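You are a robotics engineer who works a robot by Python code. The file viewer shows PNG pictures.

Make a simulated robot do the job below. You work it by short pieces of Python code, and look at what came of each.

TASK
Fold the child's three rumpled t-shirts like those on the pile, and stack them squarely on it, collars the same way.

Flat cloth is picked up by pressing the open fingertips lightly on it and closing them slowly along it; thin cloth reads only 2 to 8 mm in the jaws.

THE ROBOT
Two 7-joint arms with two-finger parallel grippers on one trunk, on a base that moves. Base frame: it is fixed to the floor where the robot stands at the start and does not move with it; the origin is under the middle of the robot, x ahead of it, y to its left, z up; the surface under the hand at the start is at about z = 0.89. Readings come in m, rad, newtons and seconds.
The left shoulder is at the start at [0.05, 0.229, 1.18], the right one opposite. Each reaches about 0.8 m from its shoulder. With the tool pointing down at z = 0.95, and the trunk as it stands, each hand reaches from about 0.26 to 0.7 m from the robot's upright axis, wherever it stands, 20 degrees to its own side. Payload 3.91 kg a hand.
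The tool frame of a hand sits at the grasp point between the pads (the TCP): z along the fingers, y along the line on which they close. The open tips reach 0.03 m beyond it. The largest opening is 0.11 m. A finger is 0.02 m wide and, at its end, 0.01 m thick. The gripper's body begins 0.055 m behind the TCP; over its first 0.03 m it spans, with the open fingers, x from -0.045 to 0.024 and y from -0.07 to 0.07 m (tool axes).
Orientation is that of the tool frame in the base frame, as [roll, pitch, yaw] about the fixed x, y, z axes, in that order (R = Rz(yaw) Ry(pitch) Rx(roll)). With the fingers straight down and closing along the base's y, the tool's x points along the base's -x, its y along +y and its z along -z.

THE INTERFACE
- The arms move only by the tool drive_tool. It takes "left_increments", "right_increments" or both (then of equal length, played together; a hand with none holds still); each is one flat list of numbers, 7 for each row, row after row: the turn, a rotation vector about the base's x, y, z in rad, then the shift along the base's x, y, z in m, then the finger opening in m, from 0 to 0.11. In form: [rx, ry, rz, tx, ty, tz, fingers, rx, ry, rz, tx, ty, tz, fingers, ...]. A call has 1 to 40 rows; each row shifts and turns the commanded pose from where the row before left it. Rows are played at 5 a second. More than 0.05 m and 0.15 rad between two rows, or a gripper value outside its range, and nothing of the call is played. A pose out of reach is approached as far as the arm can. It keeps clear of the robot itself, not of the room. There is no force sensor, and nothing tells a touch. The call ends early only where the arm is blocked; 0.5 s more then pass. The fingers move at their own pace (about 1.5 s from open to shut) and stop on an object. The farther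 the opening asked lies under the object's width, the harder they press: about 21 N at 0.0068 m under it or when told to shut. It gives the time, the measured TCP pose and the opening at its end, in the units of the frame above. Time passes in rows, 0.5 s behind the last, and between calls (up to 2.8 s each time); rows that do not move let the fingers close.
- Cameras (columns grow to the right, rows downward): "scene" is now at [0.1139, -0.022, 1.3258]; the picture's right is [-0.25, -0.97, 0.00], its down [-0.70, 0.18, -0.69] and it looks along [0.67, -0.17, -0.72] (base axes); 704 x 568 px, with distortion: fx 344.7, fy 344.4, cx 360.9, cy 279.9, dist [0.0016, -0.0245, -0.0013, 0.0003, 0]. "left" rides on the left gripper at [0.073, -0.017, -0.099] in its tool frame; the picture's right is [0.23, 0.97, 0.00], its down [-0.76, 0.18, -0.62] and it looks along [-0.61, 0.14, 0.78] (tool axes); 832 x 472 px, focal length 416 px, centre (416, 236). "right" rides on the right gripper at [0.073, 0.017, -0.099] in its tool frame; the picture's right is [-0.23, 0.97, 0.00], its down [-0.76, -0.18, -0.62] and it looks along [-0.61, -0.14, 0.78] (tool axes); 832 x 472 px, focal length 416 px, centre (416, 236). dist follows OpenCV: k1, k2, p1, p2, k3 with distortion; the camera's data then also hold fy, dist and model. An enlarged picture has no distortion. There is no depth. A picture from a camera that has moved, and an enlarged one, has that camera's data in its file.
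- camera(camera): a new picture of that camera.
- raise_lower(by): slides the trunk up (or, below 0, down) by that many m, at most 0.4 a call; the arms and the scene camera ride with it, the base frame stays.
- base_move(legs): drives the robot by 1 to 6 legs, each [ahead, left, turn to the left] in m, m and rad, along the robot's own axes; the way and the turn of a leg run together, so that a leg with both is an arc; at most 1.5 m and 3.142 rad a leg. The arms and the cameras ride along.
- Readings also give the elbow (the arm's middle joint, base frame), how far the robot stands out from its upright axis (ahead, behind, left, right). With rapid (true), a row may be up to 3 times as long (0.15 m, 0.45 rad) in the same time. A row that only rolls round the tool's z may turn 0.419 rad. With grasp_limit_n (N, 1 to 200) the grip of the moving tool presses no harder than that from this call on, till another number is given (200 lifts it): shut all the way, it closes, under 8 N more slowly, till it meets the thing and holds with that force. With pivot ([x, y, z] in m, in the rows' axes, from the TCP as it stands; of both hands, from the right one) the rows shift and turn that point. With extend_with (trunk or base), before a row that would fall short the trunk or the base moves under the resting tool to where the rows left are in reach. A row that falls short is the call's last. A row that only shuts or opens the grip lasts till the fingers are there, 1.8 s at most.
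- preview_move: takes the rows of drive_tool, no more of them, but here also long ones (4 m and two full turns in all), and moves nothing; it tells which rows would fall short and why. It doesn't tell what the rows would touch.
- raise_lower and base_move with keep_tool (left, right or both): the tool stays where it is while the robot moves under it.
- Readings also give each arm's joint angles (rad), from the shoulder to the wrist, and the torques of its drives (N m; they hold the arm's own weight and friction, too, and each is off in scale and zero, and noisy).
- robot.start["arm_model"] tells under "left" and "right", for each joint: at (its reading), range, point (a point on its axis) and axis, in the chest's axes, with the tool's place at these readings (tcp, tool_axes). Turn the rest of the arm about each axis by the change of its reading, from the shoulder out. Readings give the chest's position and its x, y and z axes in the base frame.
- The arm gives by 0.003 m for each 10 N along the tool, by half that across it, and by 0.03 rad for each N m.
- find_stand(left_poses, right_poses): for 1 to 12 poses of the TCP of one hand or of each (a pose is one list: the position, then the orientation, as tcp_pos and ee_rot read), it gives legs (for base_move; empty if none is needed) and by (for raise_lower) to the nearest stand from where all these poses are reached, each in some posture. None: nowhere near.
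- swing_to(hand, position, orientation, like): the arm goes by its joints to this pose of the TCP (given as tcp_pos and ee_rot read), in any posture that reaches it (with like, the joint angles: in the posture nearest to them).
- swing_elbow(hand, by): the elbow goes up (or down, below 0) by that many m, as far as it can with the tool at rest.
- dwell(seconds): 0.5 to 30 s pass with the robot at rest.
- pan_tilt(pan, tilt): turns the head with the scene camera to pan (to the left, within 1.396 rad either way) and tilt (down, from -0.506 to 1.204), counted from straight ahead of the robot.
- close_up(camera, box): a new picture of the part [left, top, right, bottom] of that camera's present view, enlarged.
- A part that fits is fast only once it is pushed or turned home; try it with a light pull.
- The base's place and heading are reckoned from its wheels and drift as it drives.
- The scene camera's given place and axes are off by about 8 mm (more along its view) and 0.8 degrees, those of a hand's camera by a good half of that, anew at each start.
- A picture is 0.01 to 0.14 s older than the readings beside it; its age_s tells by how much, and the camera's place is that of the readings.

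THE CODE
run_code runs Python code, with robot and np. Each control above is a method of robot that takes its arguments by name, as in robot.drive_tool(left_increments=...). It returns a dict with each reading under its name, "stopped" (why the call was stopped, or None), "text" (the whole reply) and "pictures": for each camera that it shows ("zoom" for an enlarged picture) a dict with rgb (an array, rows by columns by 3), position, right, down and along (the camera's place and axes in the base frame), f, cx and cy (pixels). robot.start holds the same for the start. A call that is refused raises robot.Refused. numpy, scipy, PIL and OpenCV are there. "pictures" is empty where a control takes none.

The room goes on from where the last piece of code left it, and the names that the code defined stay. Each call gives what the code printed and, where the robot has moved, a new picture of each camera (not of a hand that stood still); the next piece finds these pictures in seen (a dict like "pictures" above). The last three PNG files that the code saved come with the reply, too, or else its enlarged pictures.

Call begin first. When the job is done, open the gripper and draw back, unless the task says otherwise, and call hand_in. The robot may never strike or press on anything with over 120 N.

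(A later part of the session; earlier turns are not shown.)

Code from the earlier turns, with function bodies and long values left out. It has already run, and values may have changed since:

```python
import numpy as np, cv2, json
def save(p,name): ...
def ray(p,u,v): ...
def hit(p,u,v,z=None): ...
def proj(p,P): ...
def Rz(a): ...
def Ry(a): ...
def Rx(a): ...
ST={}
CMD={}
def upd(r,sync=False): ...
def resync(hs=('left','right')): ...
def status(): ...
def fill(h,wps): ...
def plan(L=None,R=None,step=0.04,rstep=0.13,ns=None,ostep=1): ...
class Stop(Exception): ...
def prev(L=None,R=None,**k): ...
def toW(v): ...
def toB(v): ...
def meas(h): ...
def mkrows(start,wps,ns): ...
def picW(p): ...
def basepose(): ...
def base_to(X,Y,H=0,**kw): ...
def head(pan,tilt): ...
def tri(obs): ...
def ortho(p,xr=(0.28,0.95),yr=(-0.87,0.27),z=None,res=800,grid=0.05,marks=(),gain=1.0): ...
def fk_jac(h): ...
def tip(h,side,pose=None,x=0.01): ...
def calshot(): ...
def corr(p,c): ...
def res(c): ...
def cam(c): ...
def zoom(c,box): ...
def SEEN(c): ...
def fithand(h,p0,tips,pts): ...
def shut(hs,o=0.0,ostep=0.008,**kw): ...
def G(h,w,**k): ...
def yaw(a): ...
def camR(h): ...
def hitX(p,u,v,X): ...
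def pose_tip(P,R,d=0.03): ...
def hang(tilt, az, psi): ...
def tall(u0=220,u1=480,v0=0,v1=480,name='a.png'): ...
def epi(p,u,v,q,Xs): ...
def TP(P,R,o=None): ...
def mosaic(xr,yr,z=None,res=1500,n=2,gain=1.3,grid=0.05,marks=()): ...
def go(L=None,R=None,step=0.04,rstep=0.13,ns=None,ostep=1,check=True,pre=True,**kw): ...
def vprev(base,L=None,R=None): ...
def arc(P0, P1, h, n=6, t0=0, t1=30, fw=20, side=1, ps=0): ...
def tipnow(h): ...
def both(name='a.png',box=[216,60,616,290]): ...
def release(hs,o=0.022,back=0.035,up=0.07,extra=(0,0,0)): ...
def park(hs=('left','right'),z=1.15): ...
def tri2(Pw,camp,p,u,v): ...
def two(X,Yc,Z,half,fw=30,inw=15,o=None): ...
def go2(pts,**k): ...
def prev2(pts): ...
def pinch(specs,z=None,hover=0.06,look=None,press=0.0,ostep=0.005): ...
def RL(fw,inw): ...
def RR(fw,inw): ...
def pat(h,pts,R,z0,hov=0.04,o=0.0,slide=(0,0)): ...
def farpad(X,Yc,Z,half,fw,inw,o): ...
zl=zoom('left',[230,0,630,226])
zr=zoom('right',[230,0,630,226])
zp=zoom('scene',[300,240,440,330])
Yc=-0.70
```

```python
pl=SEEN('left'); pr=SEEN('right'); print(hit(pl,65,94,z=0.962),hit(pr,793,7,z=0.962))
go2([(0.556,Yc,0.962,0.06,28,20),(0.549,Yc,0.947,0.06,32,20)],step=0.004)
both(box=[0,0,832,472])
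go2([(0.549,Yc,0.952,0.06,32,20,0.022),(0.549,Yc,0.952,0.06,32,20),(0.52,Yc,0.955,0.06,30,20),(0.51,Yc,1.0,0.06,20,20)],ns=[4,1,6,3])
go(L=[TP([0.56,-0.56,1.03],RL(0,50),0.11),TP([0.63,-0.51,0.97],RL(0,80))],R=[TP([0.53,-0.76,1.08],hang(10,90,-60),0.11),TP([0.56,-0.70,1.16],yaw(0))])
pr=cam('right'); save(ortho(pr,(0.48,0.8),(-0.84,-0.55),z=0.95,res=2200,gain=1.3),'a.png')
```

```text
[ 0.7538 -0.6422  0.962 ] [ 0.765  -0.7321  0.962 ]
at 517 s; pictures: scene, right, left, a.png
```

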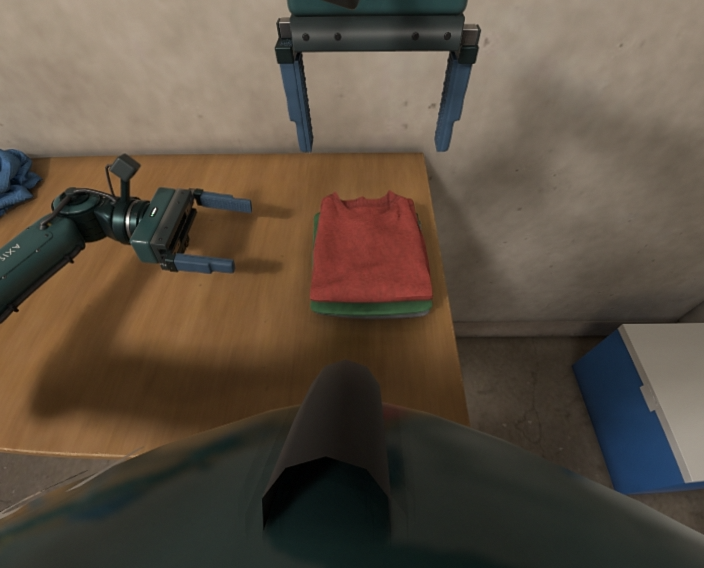

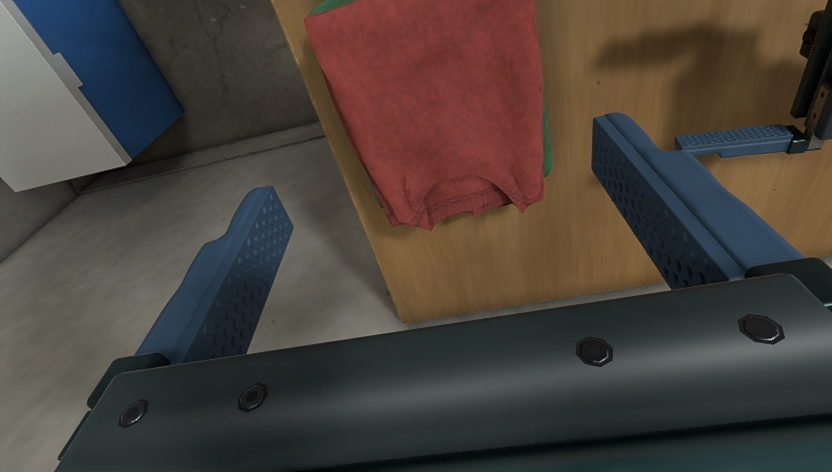

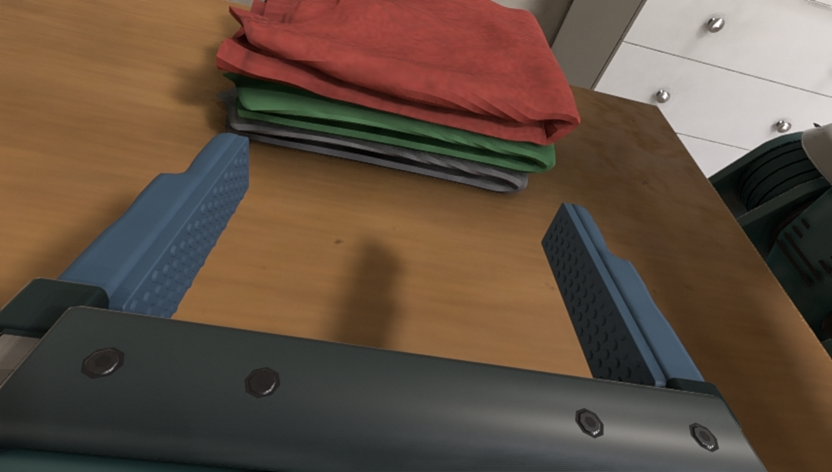

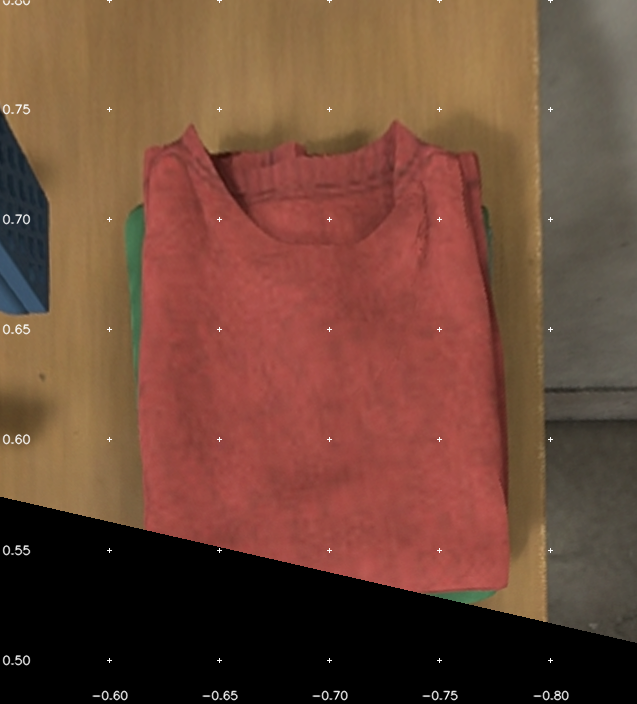

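```python
G('left',[TP([0.58,-0.42,1.05],hang(30,-80,60),0.06)]); park(['left'])
G('right',[TP([0.715,-0.69,1.0],yaw(0),0.11)])
pat('right',[(0.722,-0.69),(0.68,-0.692),(0.63,-0.695),(0.58,-0.697),(0.545,-0.698)],yaw(0),0.943,o=0.11,hov=0.035)
G('right',[(None,None,0.035),(None,None,0.035)],ns=[3,3])
pat('right',[(0.545,-0.698),(0.60,-0.695),(0.655,-0.692),(0.71,-0.69)],yaw(0),0.945,o=0.035,hov=0.035)
G('right',[TP([0.62,-0.80,1.08],yaw(0),0.06)]); park(['right'])
zp=zoom('scene',[280,170,460,330]); save(np.clip(zp['rgb']*1.3,0,255).astype(np.uint8),'a.png')
base_to(0.06,-0.692,0); upd(robot.raise_lower(by=1.265-ST['chest position'][2]),True)
base_to(0.07,-0.12,0); head(0.35,0.85)
```

```text
base [ 0.0606 -0.6932  0.0304] None
base [ 0.07   -0.1061  0.2023] None
at 560 s; pictures: scene, right, left, a.png
```

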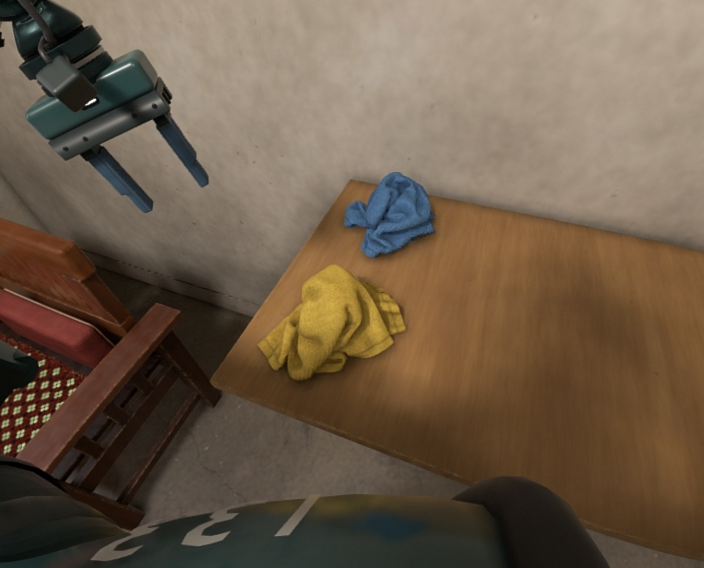

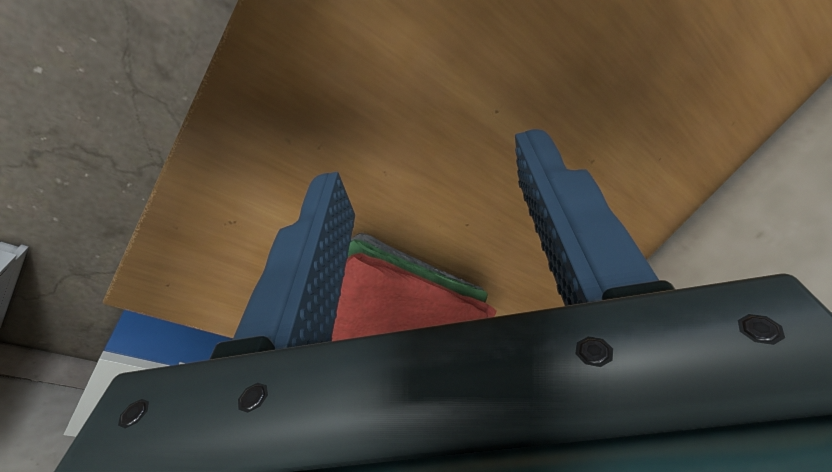

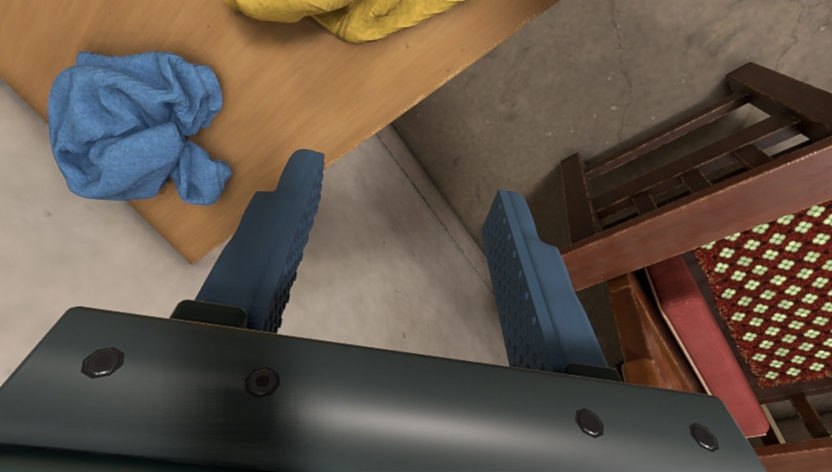

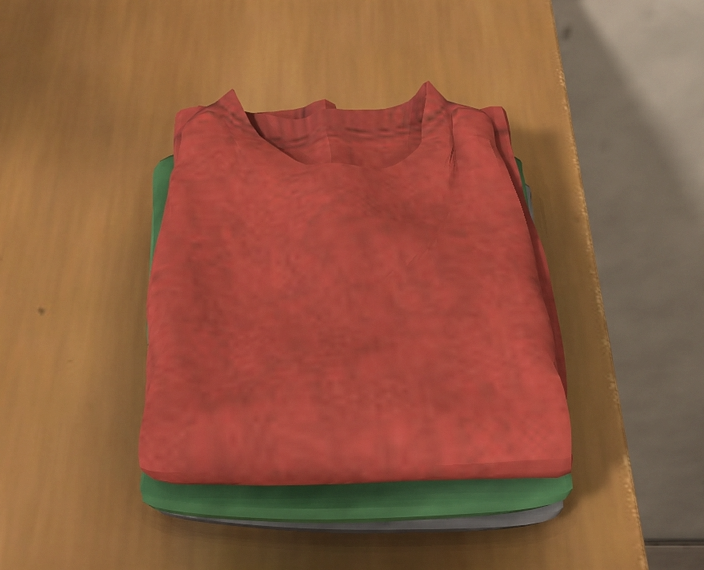

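```python
zs=zoom('scene',[245,250,420,390]); save(np.clip(zs['rgb']*1.2,0,255).astype(np.uint8),'a.png')
G('left',[TP([0.48,0.07,1.06],yaw(0),0.11)]); pl=cam('left')
```

```text
at 561 s; pictures: scene, left, a.png
```

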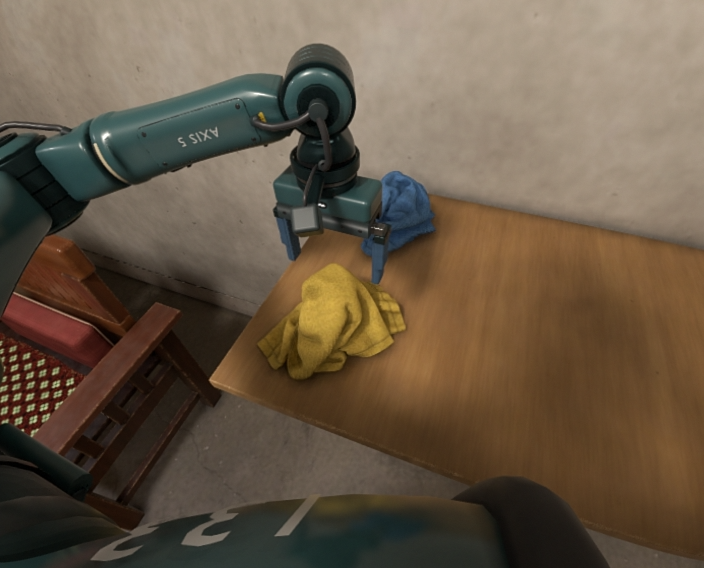

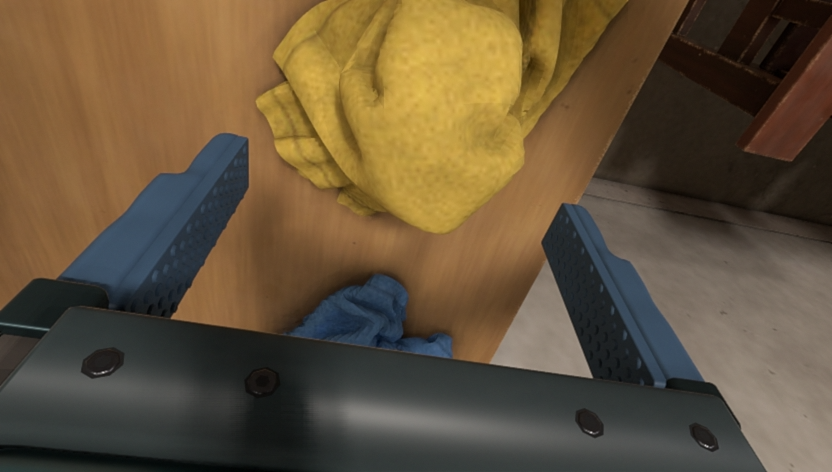

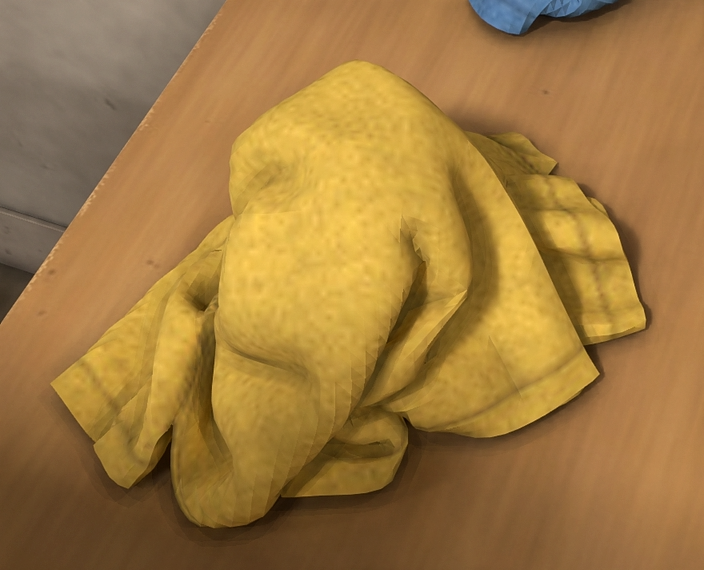

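```python
P,e=tri([(zs,598,376),(pl,273,57)]); print(P,e, tri([(zs,645,328),(pl,256,101)]))
print(hit(zs,500,435,z=P[2]),hit(zs,560,300,z=P[2]))
G('left',[TP([0.43,0.2,1.13],hang(15,-60,30),0.06)])
G('right',[TP([0.46,-0.2,1.06],yaw(-30),0.05),TP([P[0]-0.005,P[1]+0.008,0.97],yaw(-45),0.05)])
```

```text
[ 0.4994 -0.02    0.8927] [0.0011, 0.0011] (array([ 0.5332, -0.0317,  0.8886]), [0.002, 0.002])
[0.4579 0.0097 0.8927] [0.5292 0.0076 0.8927]
at 566 s; pictures: scene, right, left
```

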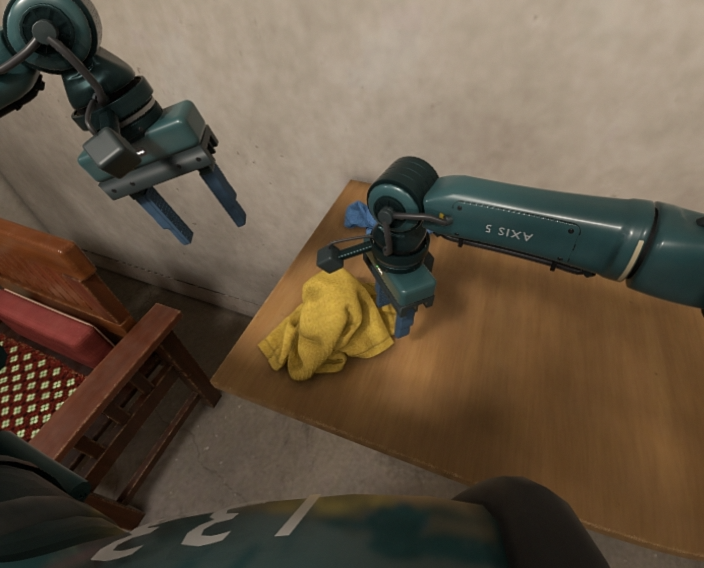

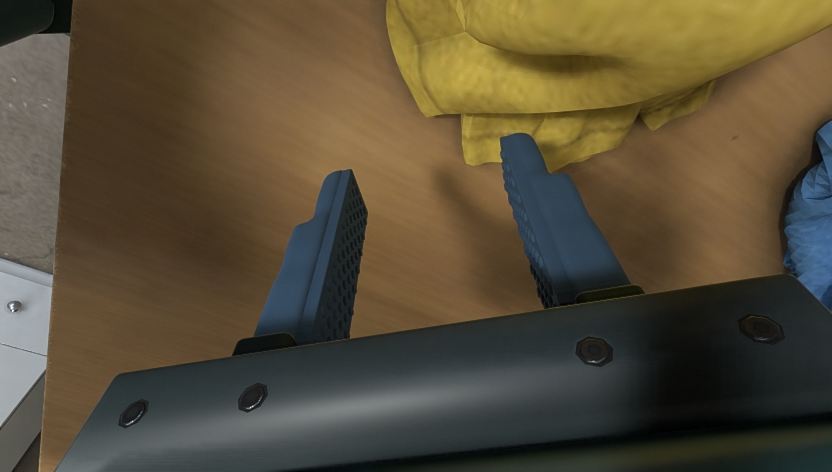

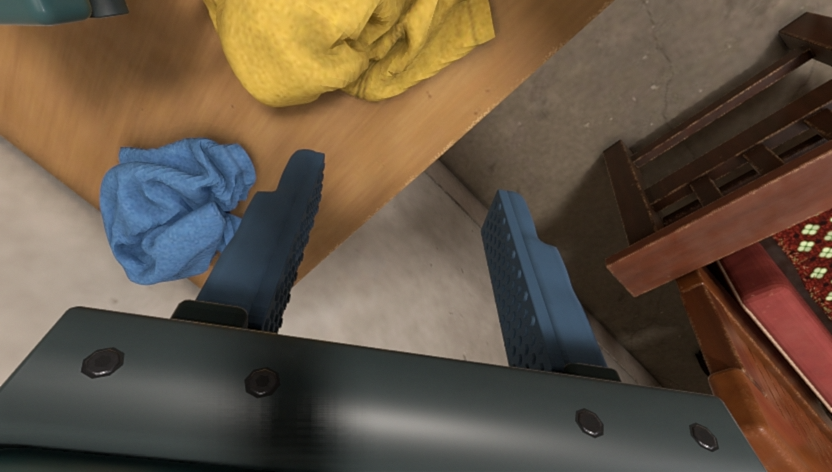

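```python
P,e=tri([(zs,598,376),(pl,273,57),(SEEN('right'),428,116)]); print(P,e)
pinch({'right':((P[0]-0.002,P[1]+0.026),(-0.58,-0.81),yaw(-36),0.05)},hover=0.05)
T=tipnow('right')
G('right',[TP(T+[0,0,0.08],yaw(-36)),TP([0.5,-0.02,1.15],hang(15,40,-36))],step=0.03); print(ST['right_opening'])
G('right',[TP([0.54,-0.1,1.35],hang(30,30,-36)),TP([0.57,-0.12,1.52],hang(45,30,-36))],step=0.03); print(ST['right_opening'])
base_to(0.07,-0.355,0); head(0,0.42); upd(robot.dwell(seconds=2))
def tall(u0=200,u1=500,v0=20,v1=500,name='a.png',g=1.15):
    wd=u1-u0; hh=wd*568/704; n=int(np.ceil((v1-v0)/hh-0.05)); zs=[zoom('scene',[u0,v0+i*hh,u1,min(567,v0+(i+1)*hh)]) for i in range(n)]
    save(np.clip(np.vstack([z['rgb'] for z in zs])*g,0,255).astype(np.uint8)[:,100:-100],name); return zs
zs=tall()
```

```text
[ 0.498  -0.0202  0.8954] [0.0012, 0.0014, 0.0009]
pinch {'right': (0.0046, array([-0.002 , -0.0026,  0.0062]))}
0.0036
0.0035
base [ 0.0661 -0.3593 -0.2561] None
at 589 s; pictures: scene, right, left, a.png
```

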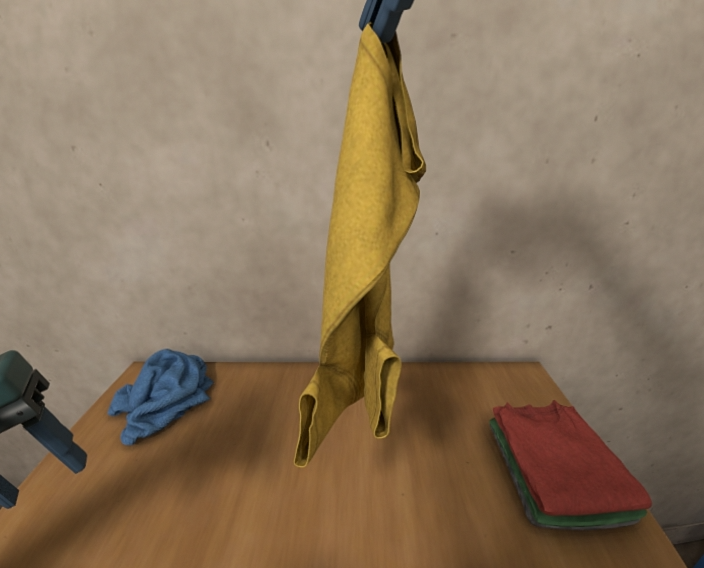

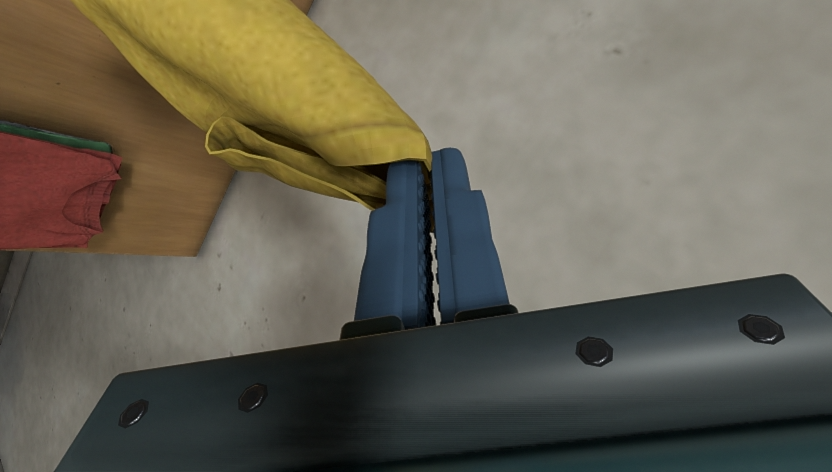

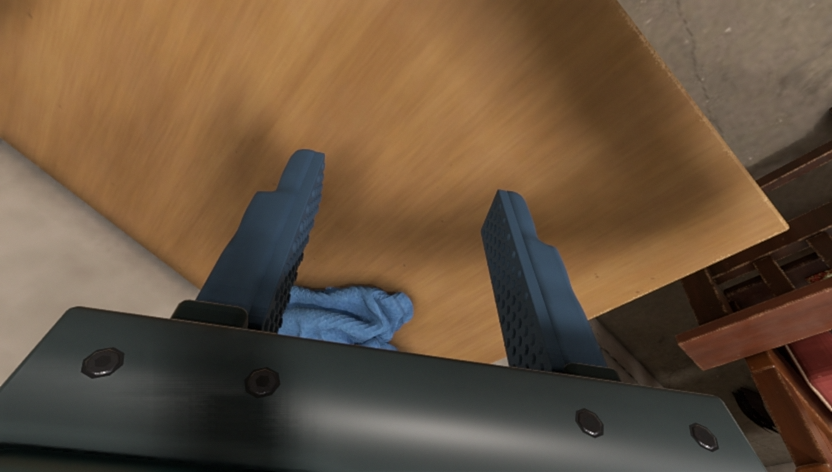

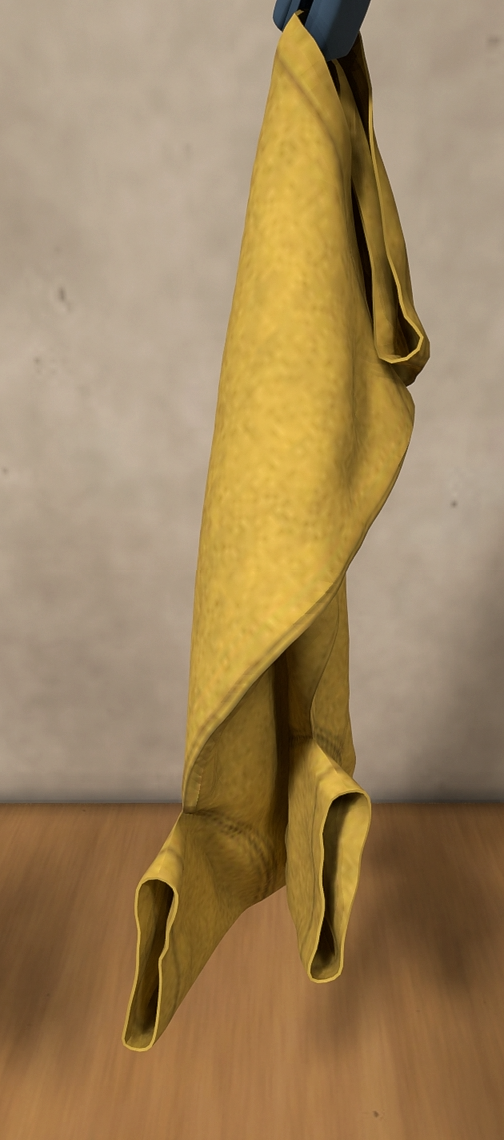

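```python
G('right',[TP([0.58,-0.40,1.56],hang(50,30,-80)),TP([0.58,-0.42,1.60],hang(55,25,-126))],rstep=0.09)
G('left',[TP([0.5,-0.06,1.2],hang(50,-80,70),0.11),TP([0.55,-0.12,1.13],RL(0,108))])
upd(robot.dwell(seconds=3)); status()
zs=zoom('scene',[270,220,530,430]); save(np.clip(zs['rgb']*1.15,0,255).astype(np.uint8),'a.png')
```

```text
left p [ 0.5512 -0.0945  1.1188] err [ 0.0012 -0.003  -0.0019] rerr 0.009 open 0.1097 q [ 0.79  0.98 -1.01  1.23 -0.    1.48 -1.86] elb [0.27 0.09 1.14]
right p [ 0.5568 -0.4305  1.6164] err [-0.0009 -0.0001 -0.0008] rerr 0.002 open 0.0035 q [ 2.36  0.26 -1.1   0.96 -1.64  1.64 -0.1 ] elb [ 0.26 -0.68  1.48]
t 600.8 base [0.0297, -0.3644, -0.105] chest [0.0321, -0.3619, 1.2629]
at 601 s; pictures: scene, right, left, a.png
```

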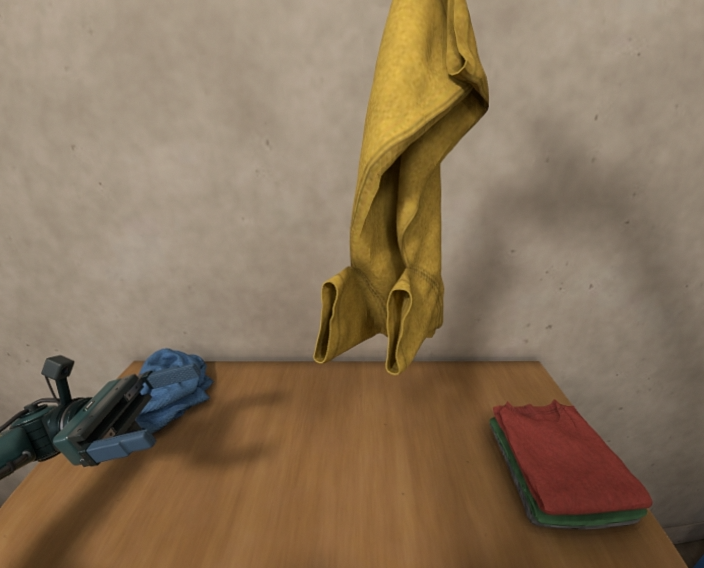

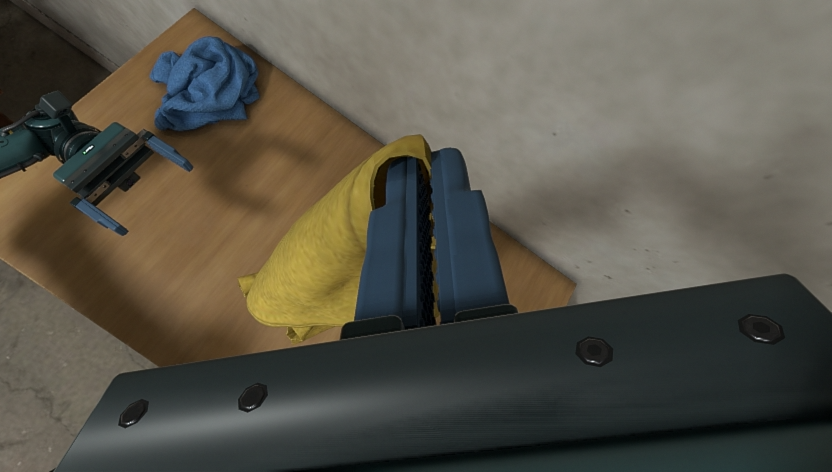

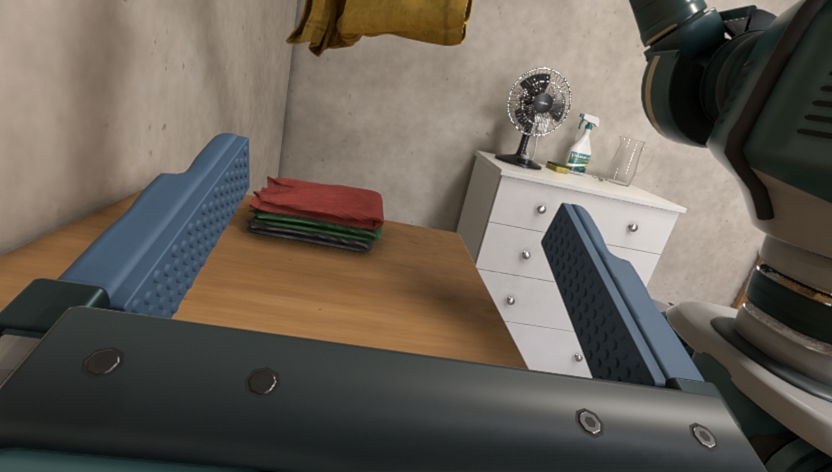

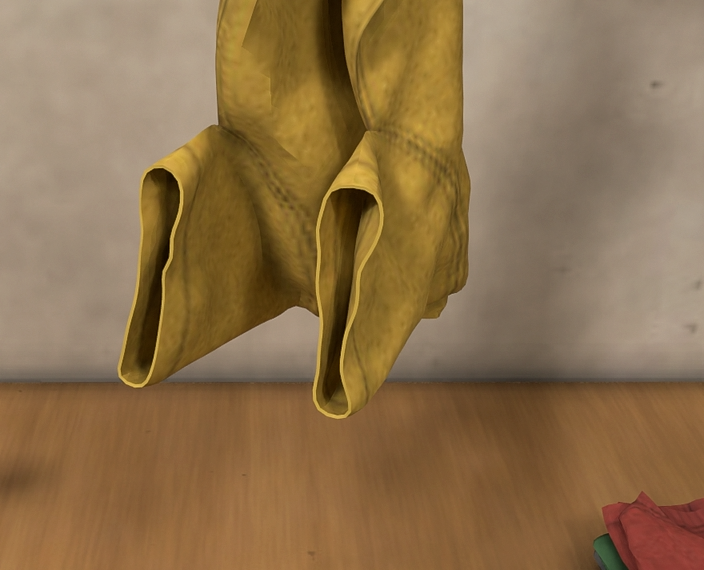

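```python
Rr=CMD['right'][1]
w=[TP([0.6,-0.46,1.58],Rz(-55)@Rr)]; print(prev(R=w))
go(R=w,L=[TP([0.56,-0.12,1.24],RL(0,110))],rstep=0.08); upd(robot.dwell(seconds=3)); status()
zs=zoom('scene',[270,220,530,430]); save(np.clip(zs['rgb']*1.15,0,255).astype(np.uint8),'a.png')
```

```text
every row is in reach
left p [ 0.5598 -0.0929  1.2285] err [-0.0002 -0.0011 -0.0012] rerr 0.007 open 0.1097 q [ 0.94  1.06 -0.96  1.36  0.06  1.36 -1.66] elb [0.28 0.11 1.17]
right p [ 0.5767 -0.4469  1.597 ] err [-0.0021  0.0008 -0.0002] rerr 0.009 open 0.0035 q [ 2.48 -0.06 -1.47  0.64 -1.97  1.9   0.44] elb [ 0.25 -0.58  1.5 ]
t 607.3 base [0.0297, -0.3644, -0.105] chest [0.0321, -0.3619, 1.2633]
at 607 s; pictures: scene, right, left, a.png
```

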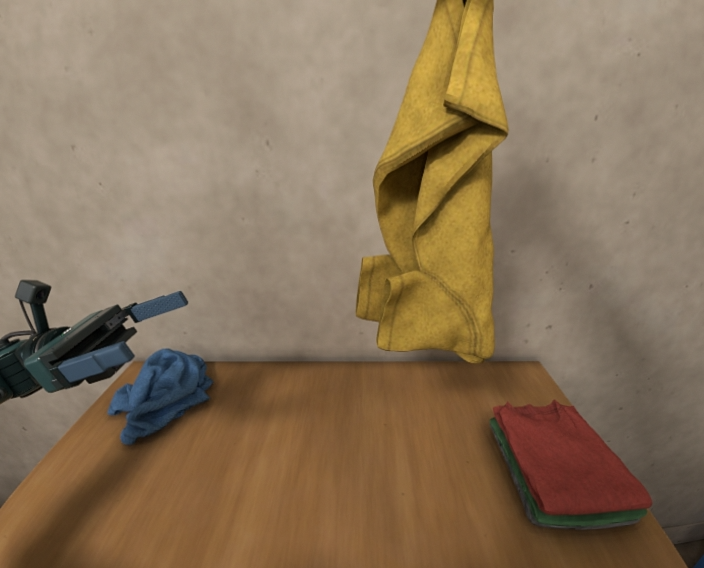

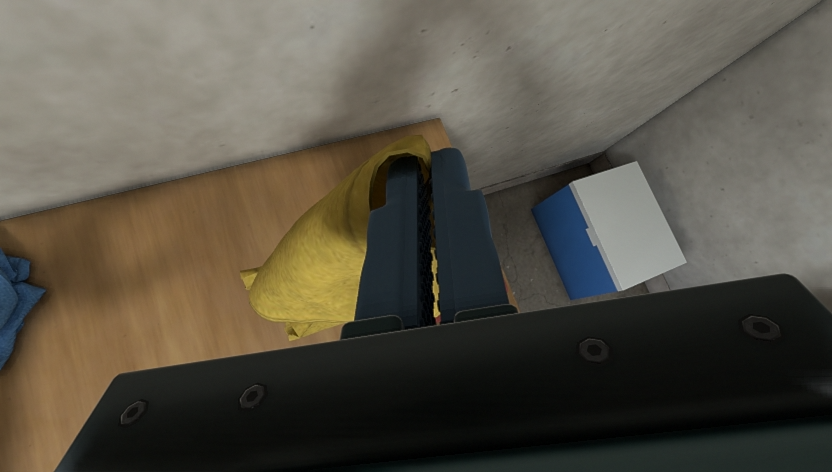

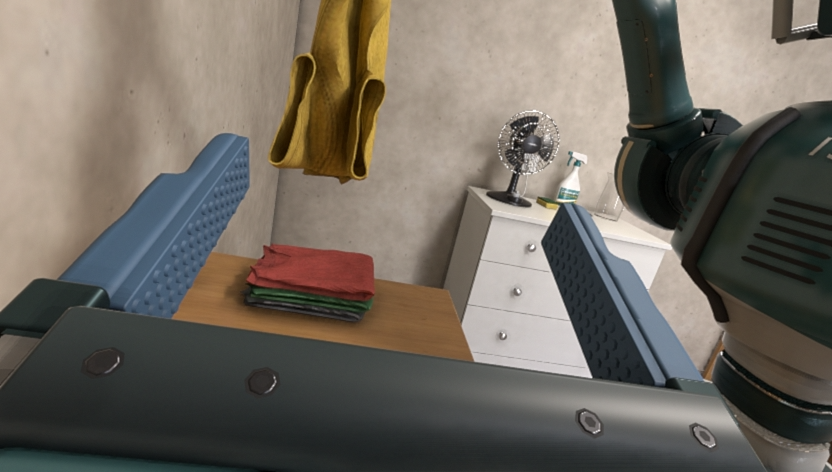

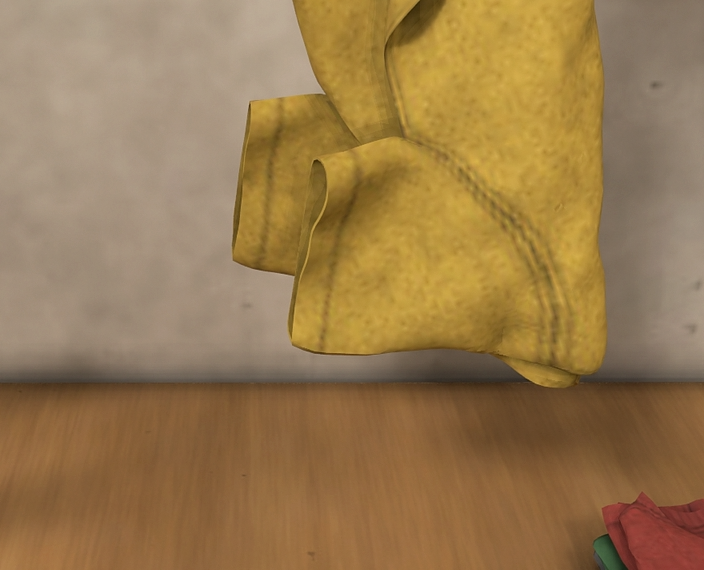

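```python
zl=zoom('left',[255,60,405,200]); save(np.clip(zl['rgb']*1.5,0,255).astype(np.uint8),'a.png')
```

```text
at 607 s; pictures: a.png
```

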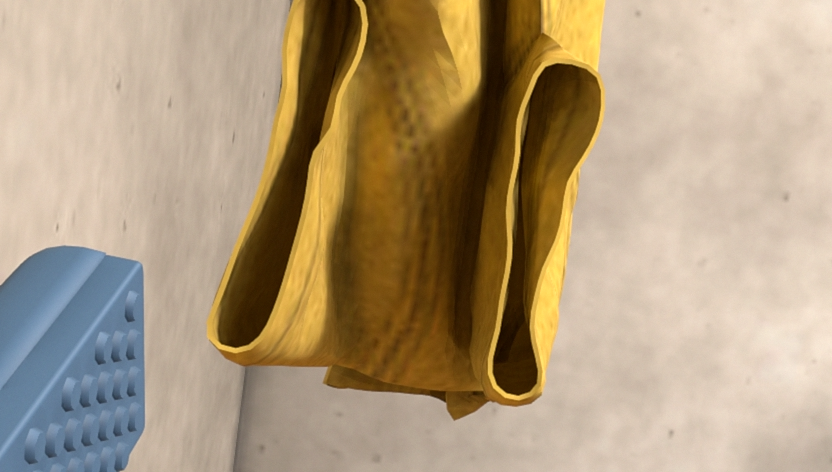

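```python
P,e=tri([(zs,294,346),(zl,517,402)]); print(P,e)
P2,e=tri([(zs,318,160),(zl,567,63)]); print(P2,e)
Rg=RL(0,100); d=Rg[:,2]; Pg=P+[0,0,0.016]
G('left',[TP(Pg-0.07*d,Rg,0.06),TP(Pg+0.026*d,Rg)],step=[0.03,0.012])
save(np.clip(zoom('scene',[320,270,480,400])['rgb']*1.15,0,255).astype(np.uint8)[100:500],'a.png')
```

```text
[ 0.5799 -0.38    1.1891] [0.0001, 0.0001]
[ 0.5835 -0.3887  1.2826] [0.0007, 0.0007]
at 611 s; pictures: scene, left, a.png
```

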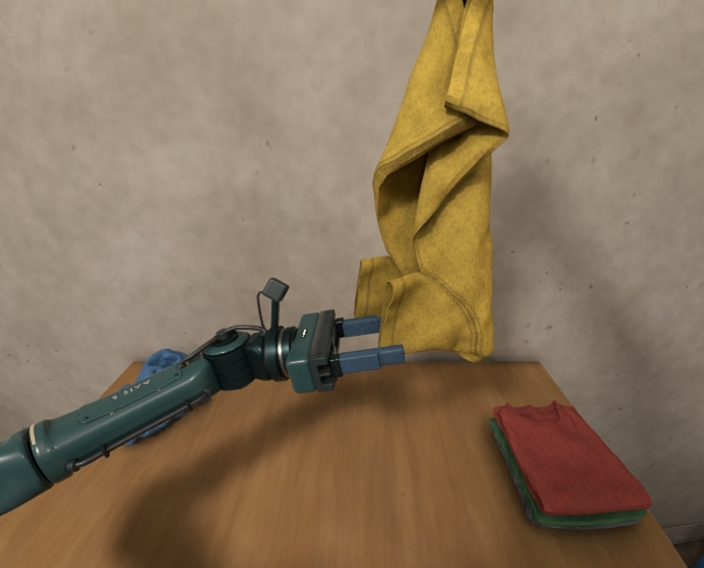

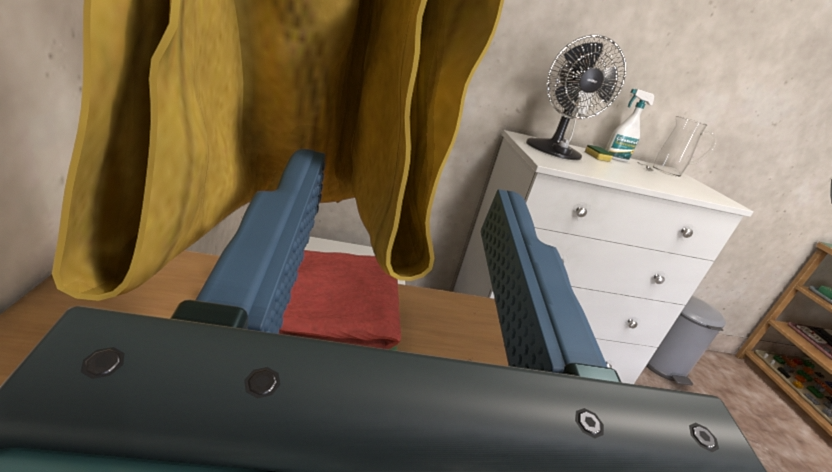

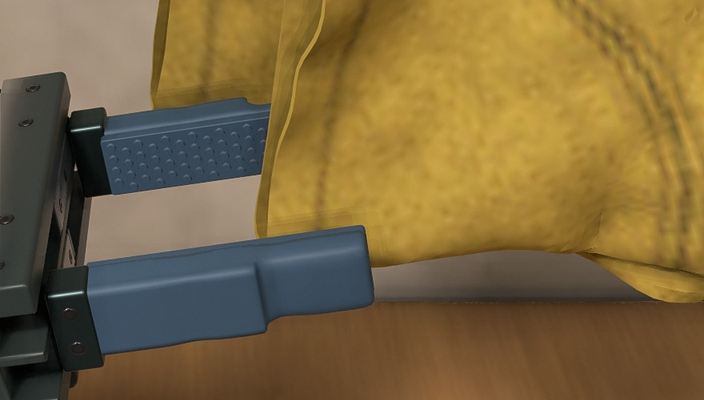

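```python
shut('left')
wl=[TP([0.58,-0.27,1.33],RL(0,80)),TP([0.58,-0.24,1.52],RL(5,42))]
wr=[TP([0.6,-0.53,1.47],hang(45,10,-150)),TP([0.58,-0.47,1.28],hang(50,50,-130))]
go(L=wl,R=wr,step=0.03)
G('right',[(None,None,0.07),(None,None,0.07)],ns=[2,3])
G('right',[TP([0.53,-0.58,1.33],hang(60,70,-110),0.11),TP([0.56,-0.55,1.27],RR(0,105))]); upd(robot.dwell(seconds=3)); status()
zs=tall(110,410,20,500)
```

```text
open [0.0027]
left p [ 0.5779 -0.2228  1.5398] err [-0.0002 -0.0029 -0.0024] rerr 0.008 open 0.0027 q [ 2.39  0.11 -2.37  0.17  0.04  2.   -1.13] elb [ 0.33 -0.14  1.48]
right p [ 0.5593 -0.5783  1.2617] err [-0.0007  0.0007 -0.0005] rerr 0.007 open 0.1101 q [ 0.9   0.96 -0.74  1.47 -0.19  1.23 -1.45] elb [ 0.19 -0.85  1.16]
t 628.4 base [0.0297, -0.3644, -0.105] chest [0.0326, -0.3624, 1.263]
at 628 s; pictures: scene, right, left, a.png
```

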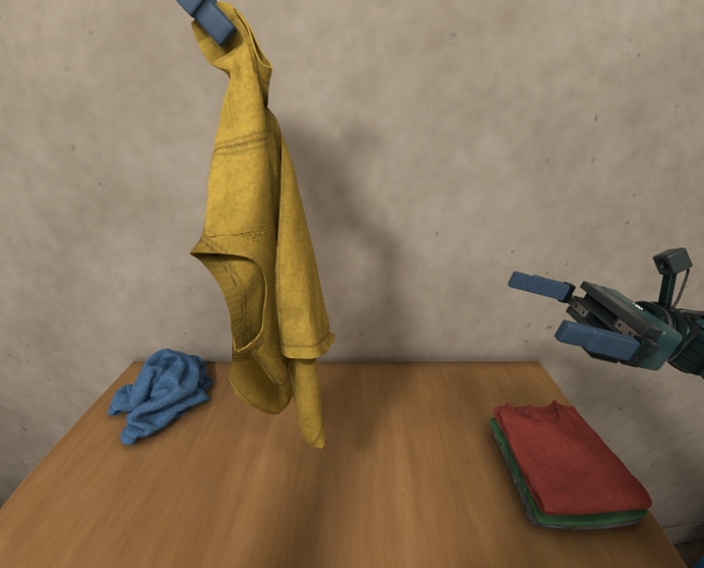

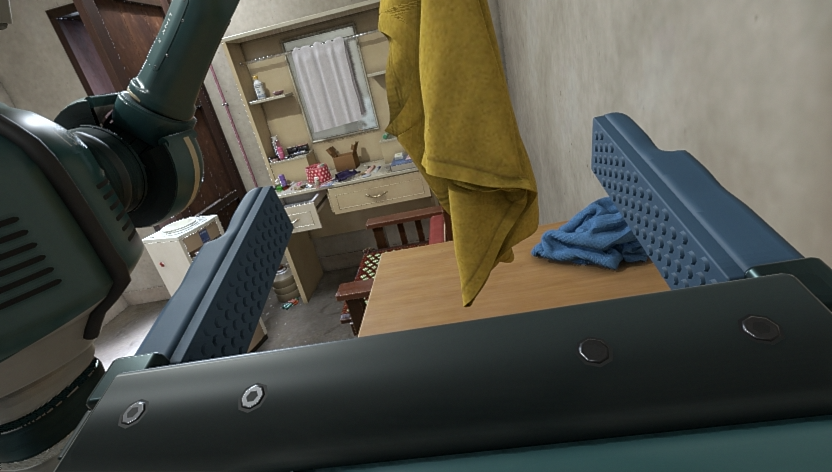

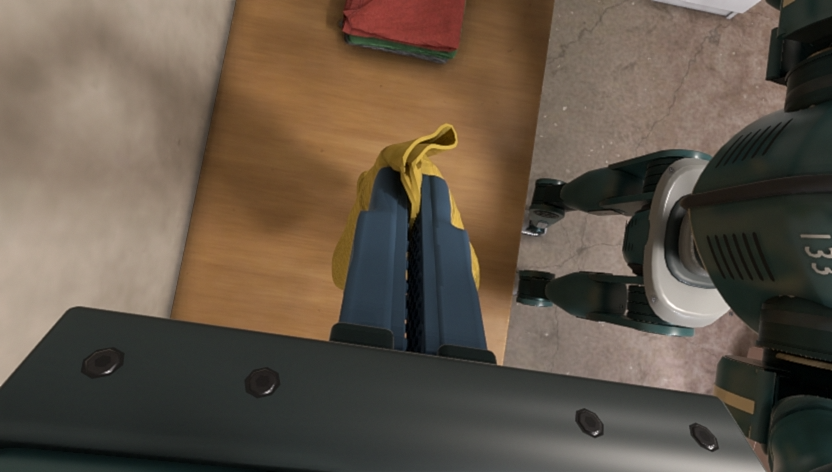

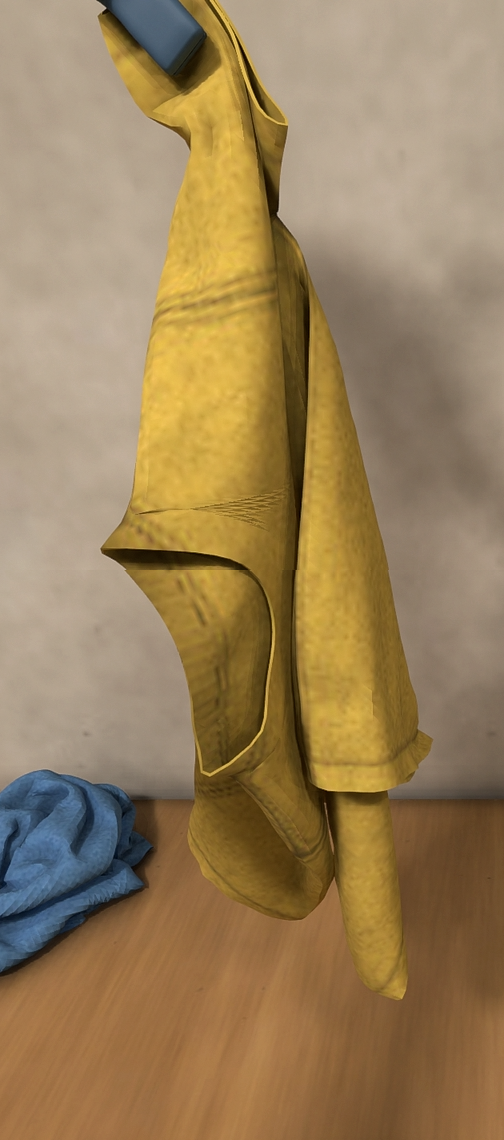

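```python
s=SEEN('scene'); print(hitX(s,268,95,0.585),hitX(s,228,95,0.585))
Pg=hitX(s,240,95,0.585)
G('right',[TP([0.58,-0.42,1.42],RR(0,80),0.09),TP(Pg+[0,-0.09,0.015],RR(0,75),0.09),TP(Pg,RR(0,75))],step=[0.04,0.03,0.015])
shut('right')
```

```text
[ 0.585  -0.2687  1.4749] [ 0.585  -0.2302  1.4752]
open [0.0055]
at 638 s; pictures: scene, right
```

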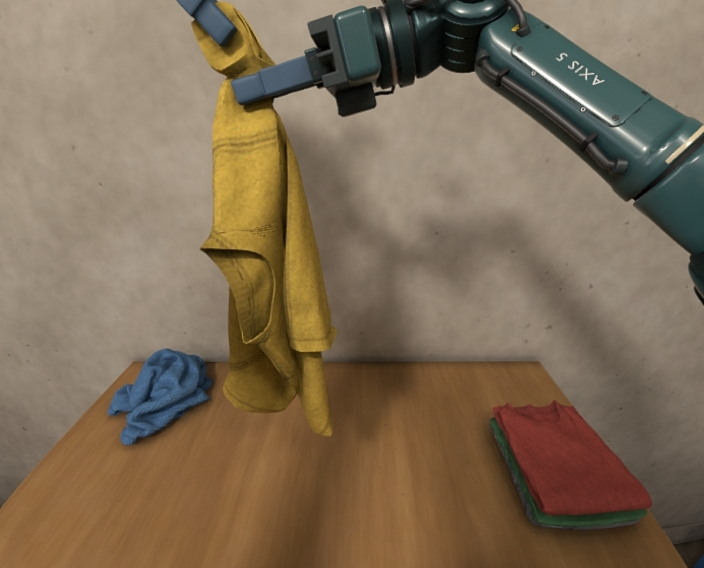

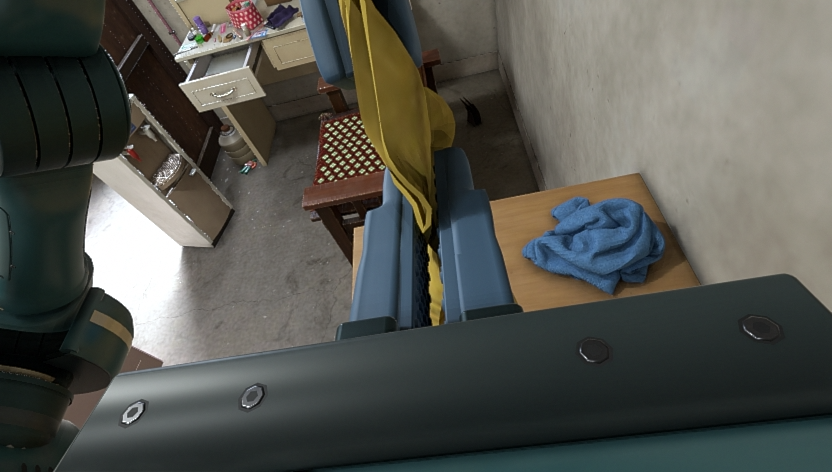

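```python
G('left',[(None,None,0.06),(None,None,0.06)],ns=[2,2])
G('right',[TP([0.585,-0.40,1.47],RR(0,75))],step=0.02)
G('left',[TP([0.53,-0.12,1.42],RL(5,55),0.11),TP([0.53,-0.18,1.18],RL(0,108))]); upd(robot.dwell(seconds=3))
zs=zoom('scene',[310,270,490,415]); zl=zoom('left',[230,30,560,280])
save(np.clip(zs['rgb']*1.15,0,255).astype(np.uint8),'a.png'); save(np.clip(zl['rgb']*1.4,0,255).astype(np.uint8),'b.png')
```

```text
at 650 s; pictures: scene, right, left, a.png, b.png
```

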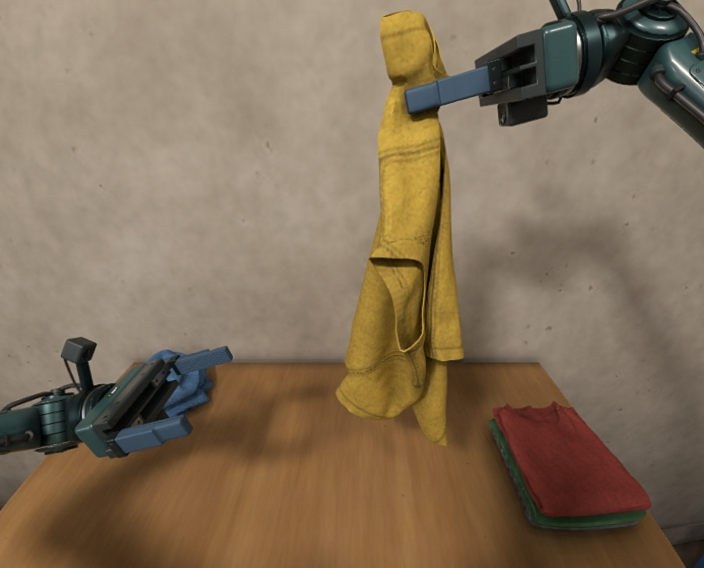

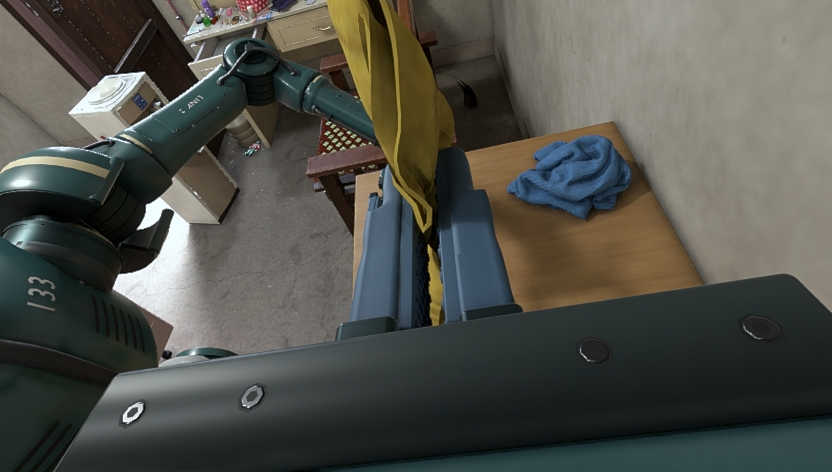

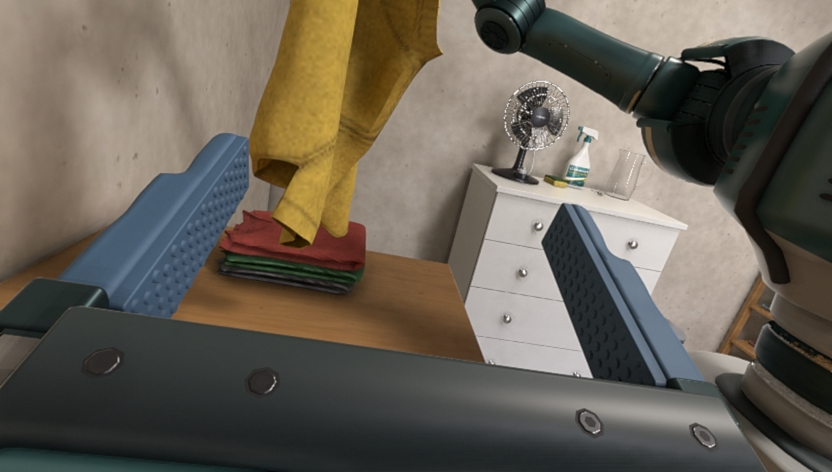

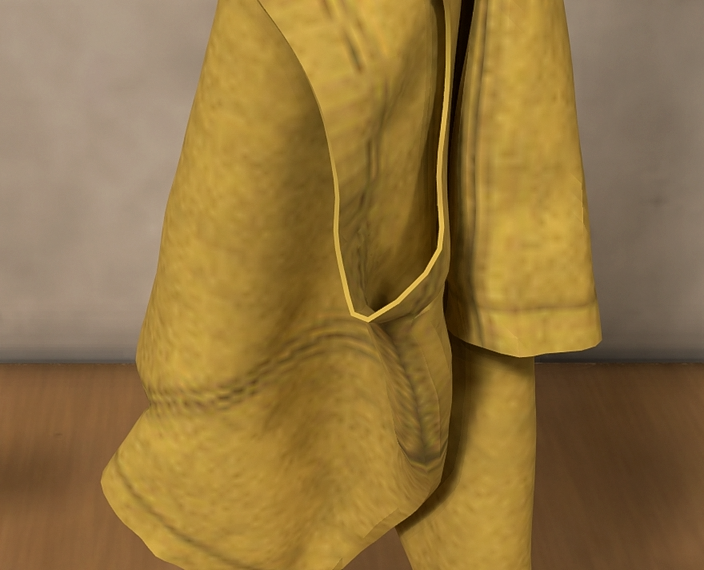

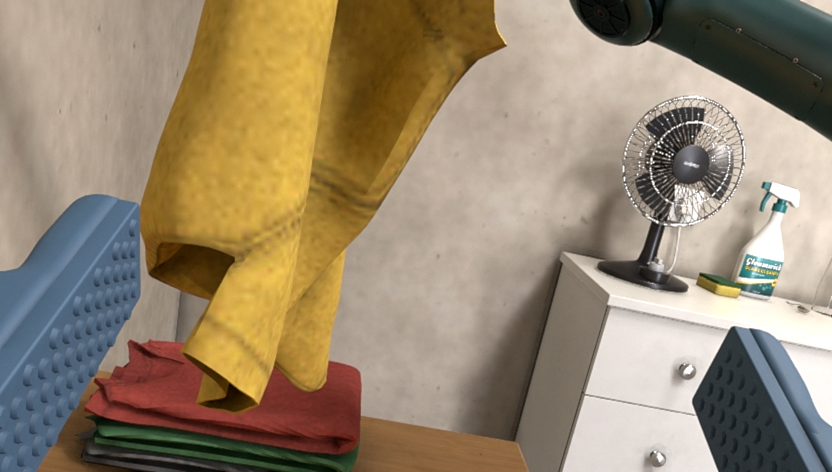

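```python
G('right',[TP([0.60,-0.42,1.47],Rz(-75)@CMD['right'][1])],rstep=0.08); upd(robot.dwell(seconds=4))
zs=zoom('scene',[310,270,490,415]); zl=zoom('left',[230,0,560,250])
save(np.clip(zs['rgb']*1.15,0,255).astype(np.uint8),'a.png'); save(np.clip(zl['rgb']*1.4,0,255).astype(np.uint8),'b.png')
```

```text
at 658 s; pictures: scene, right, a.png, b.png
```

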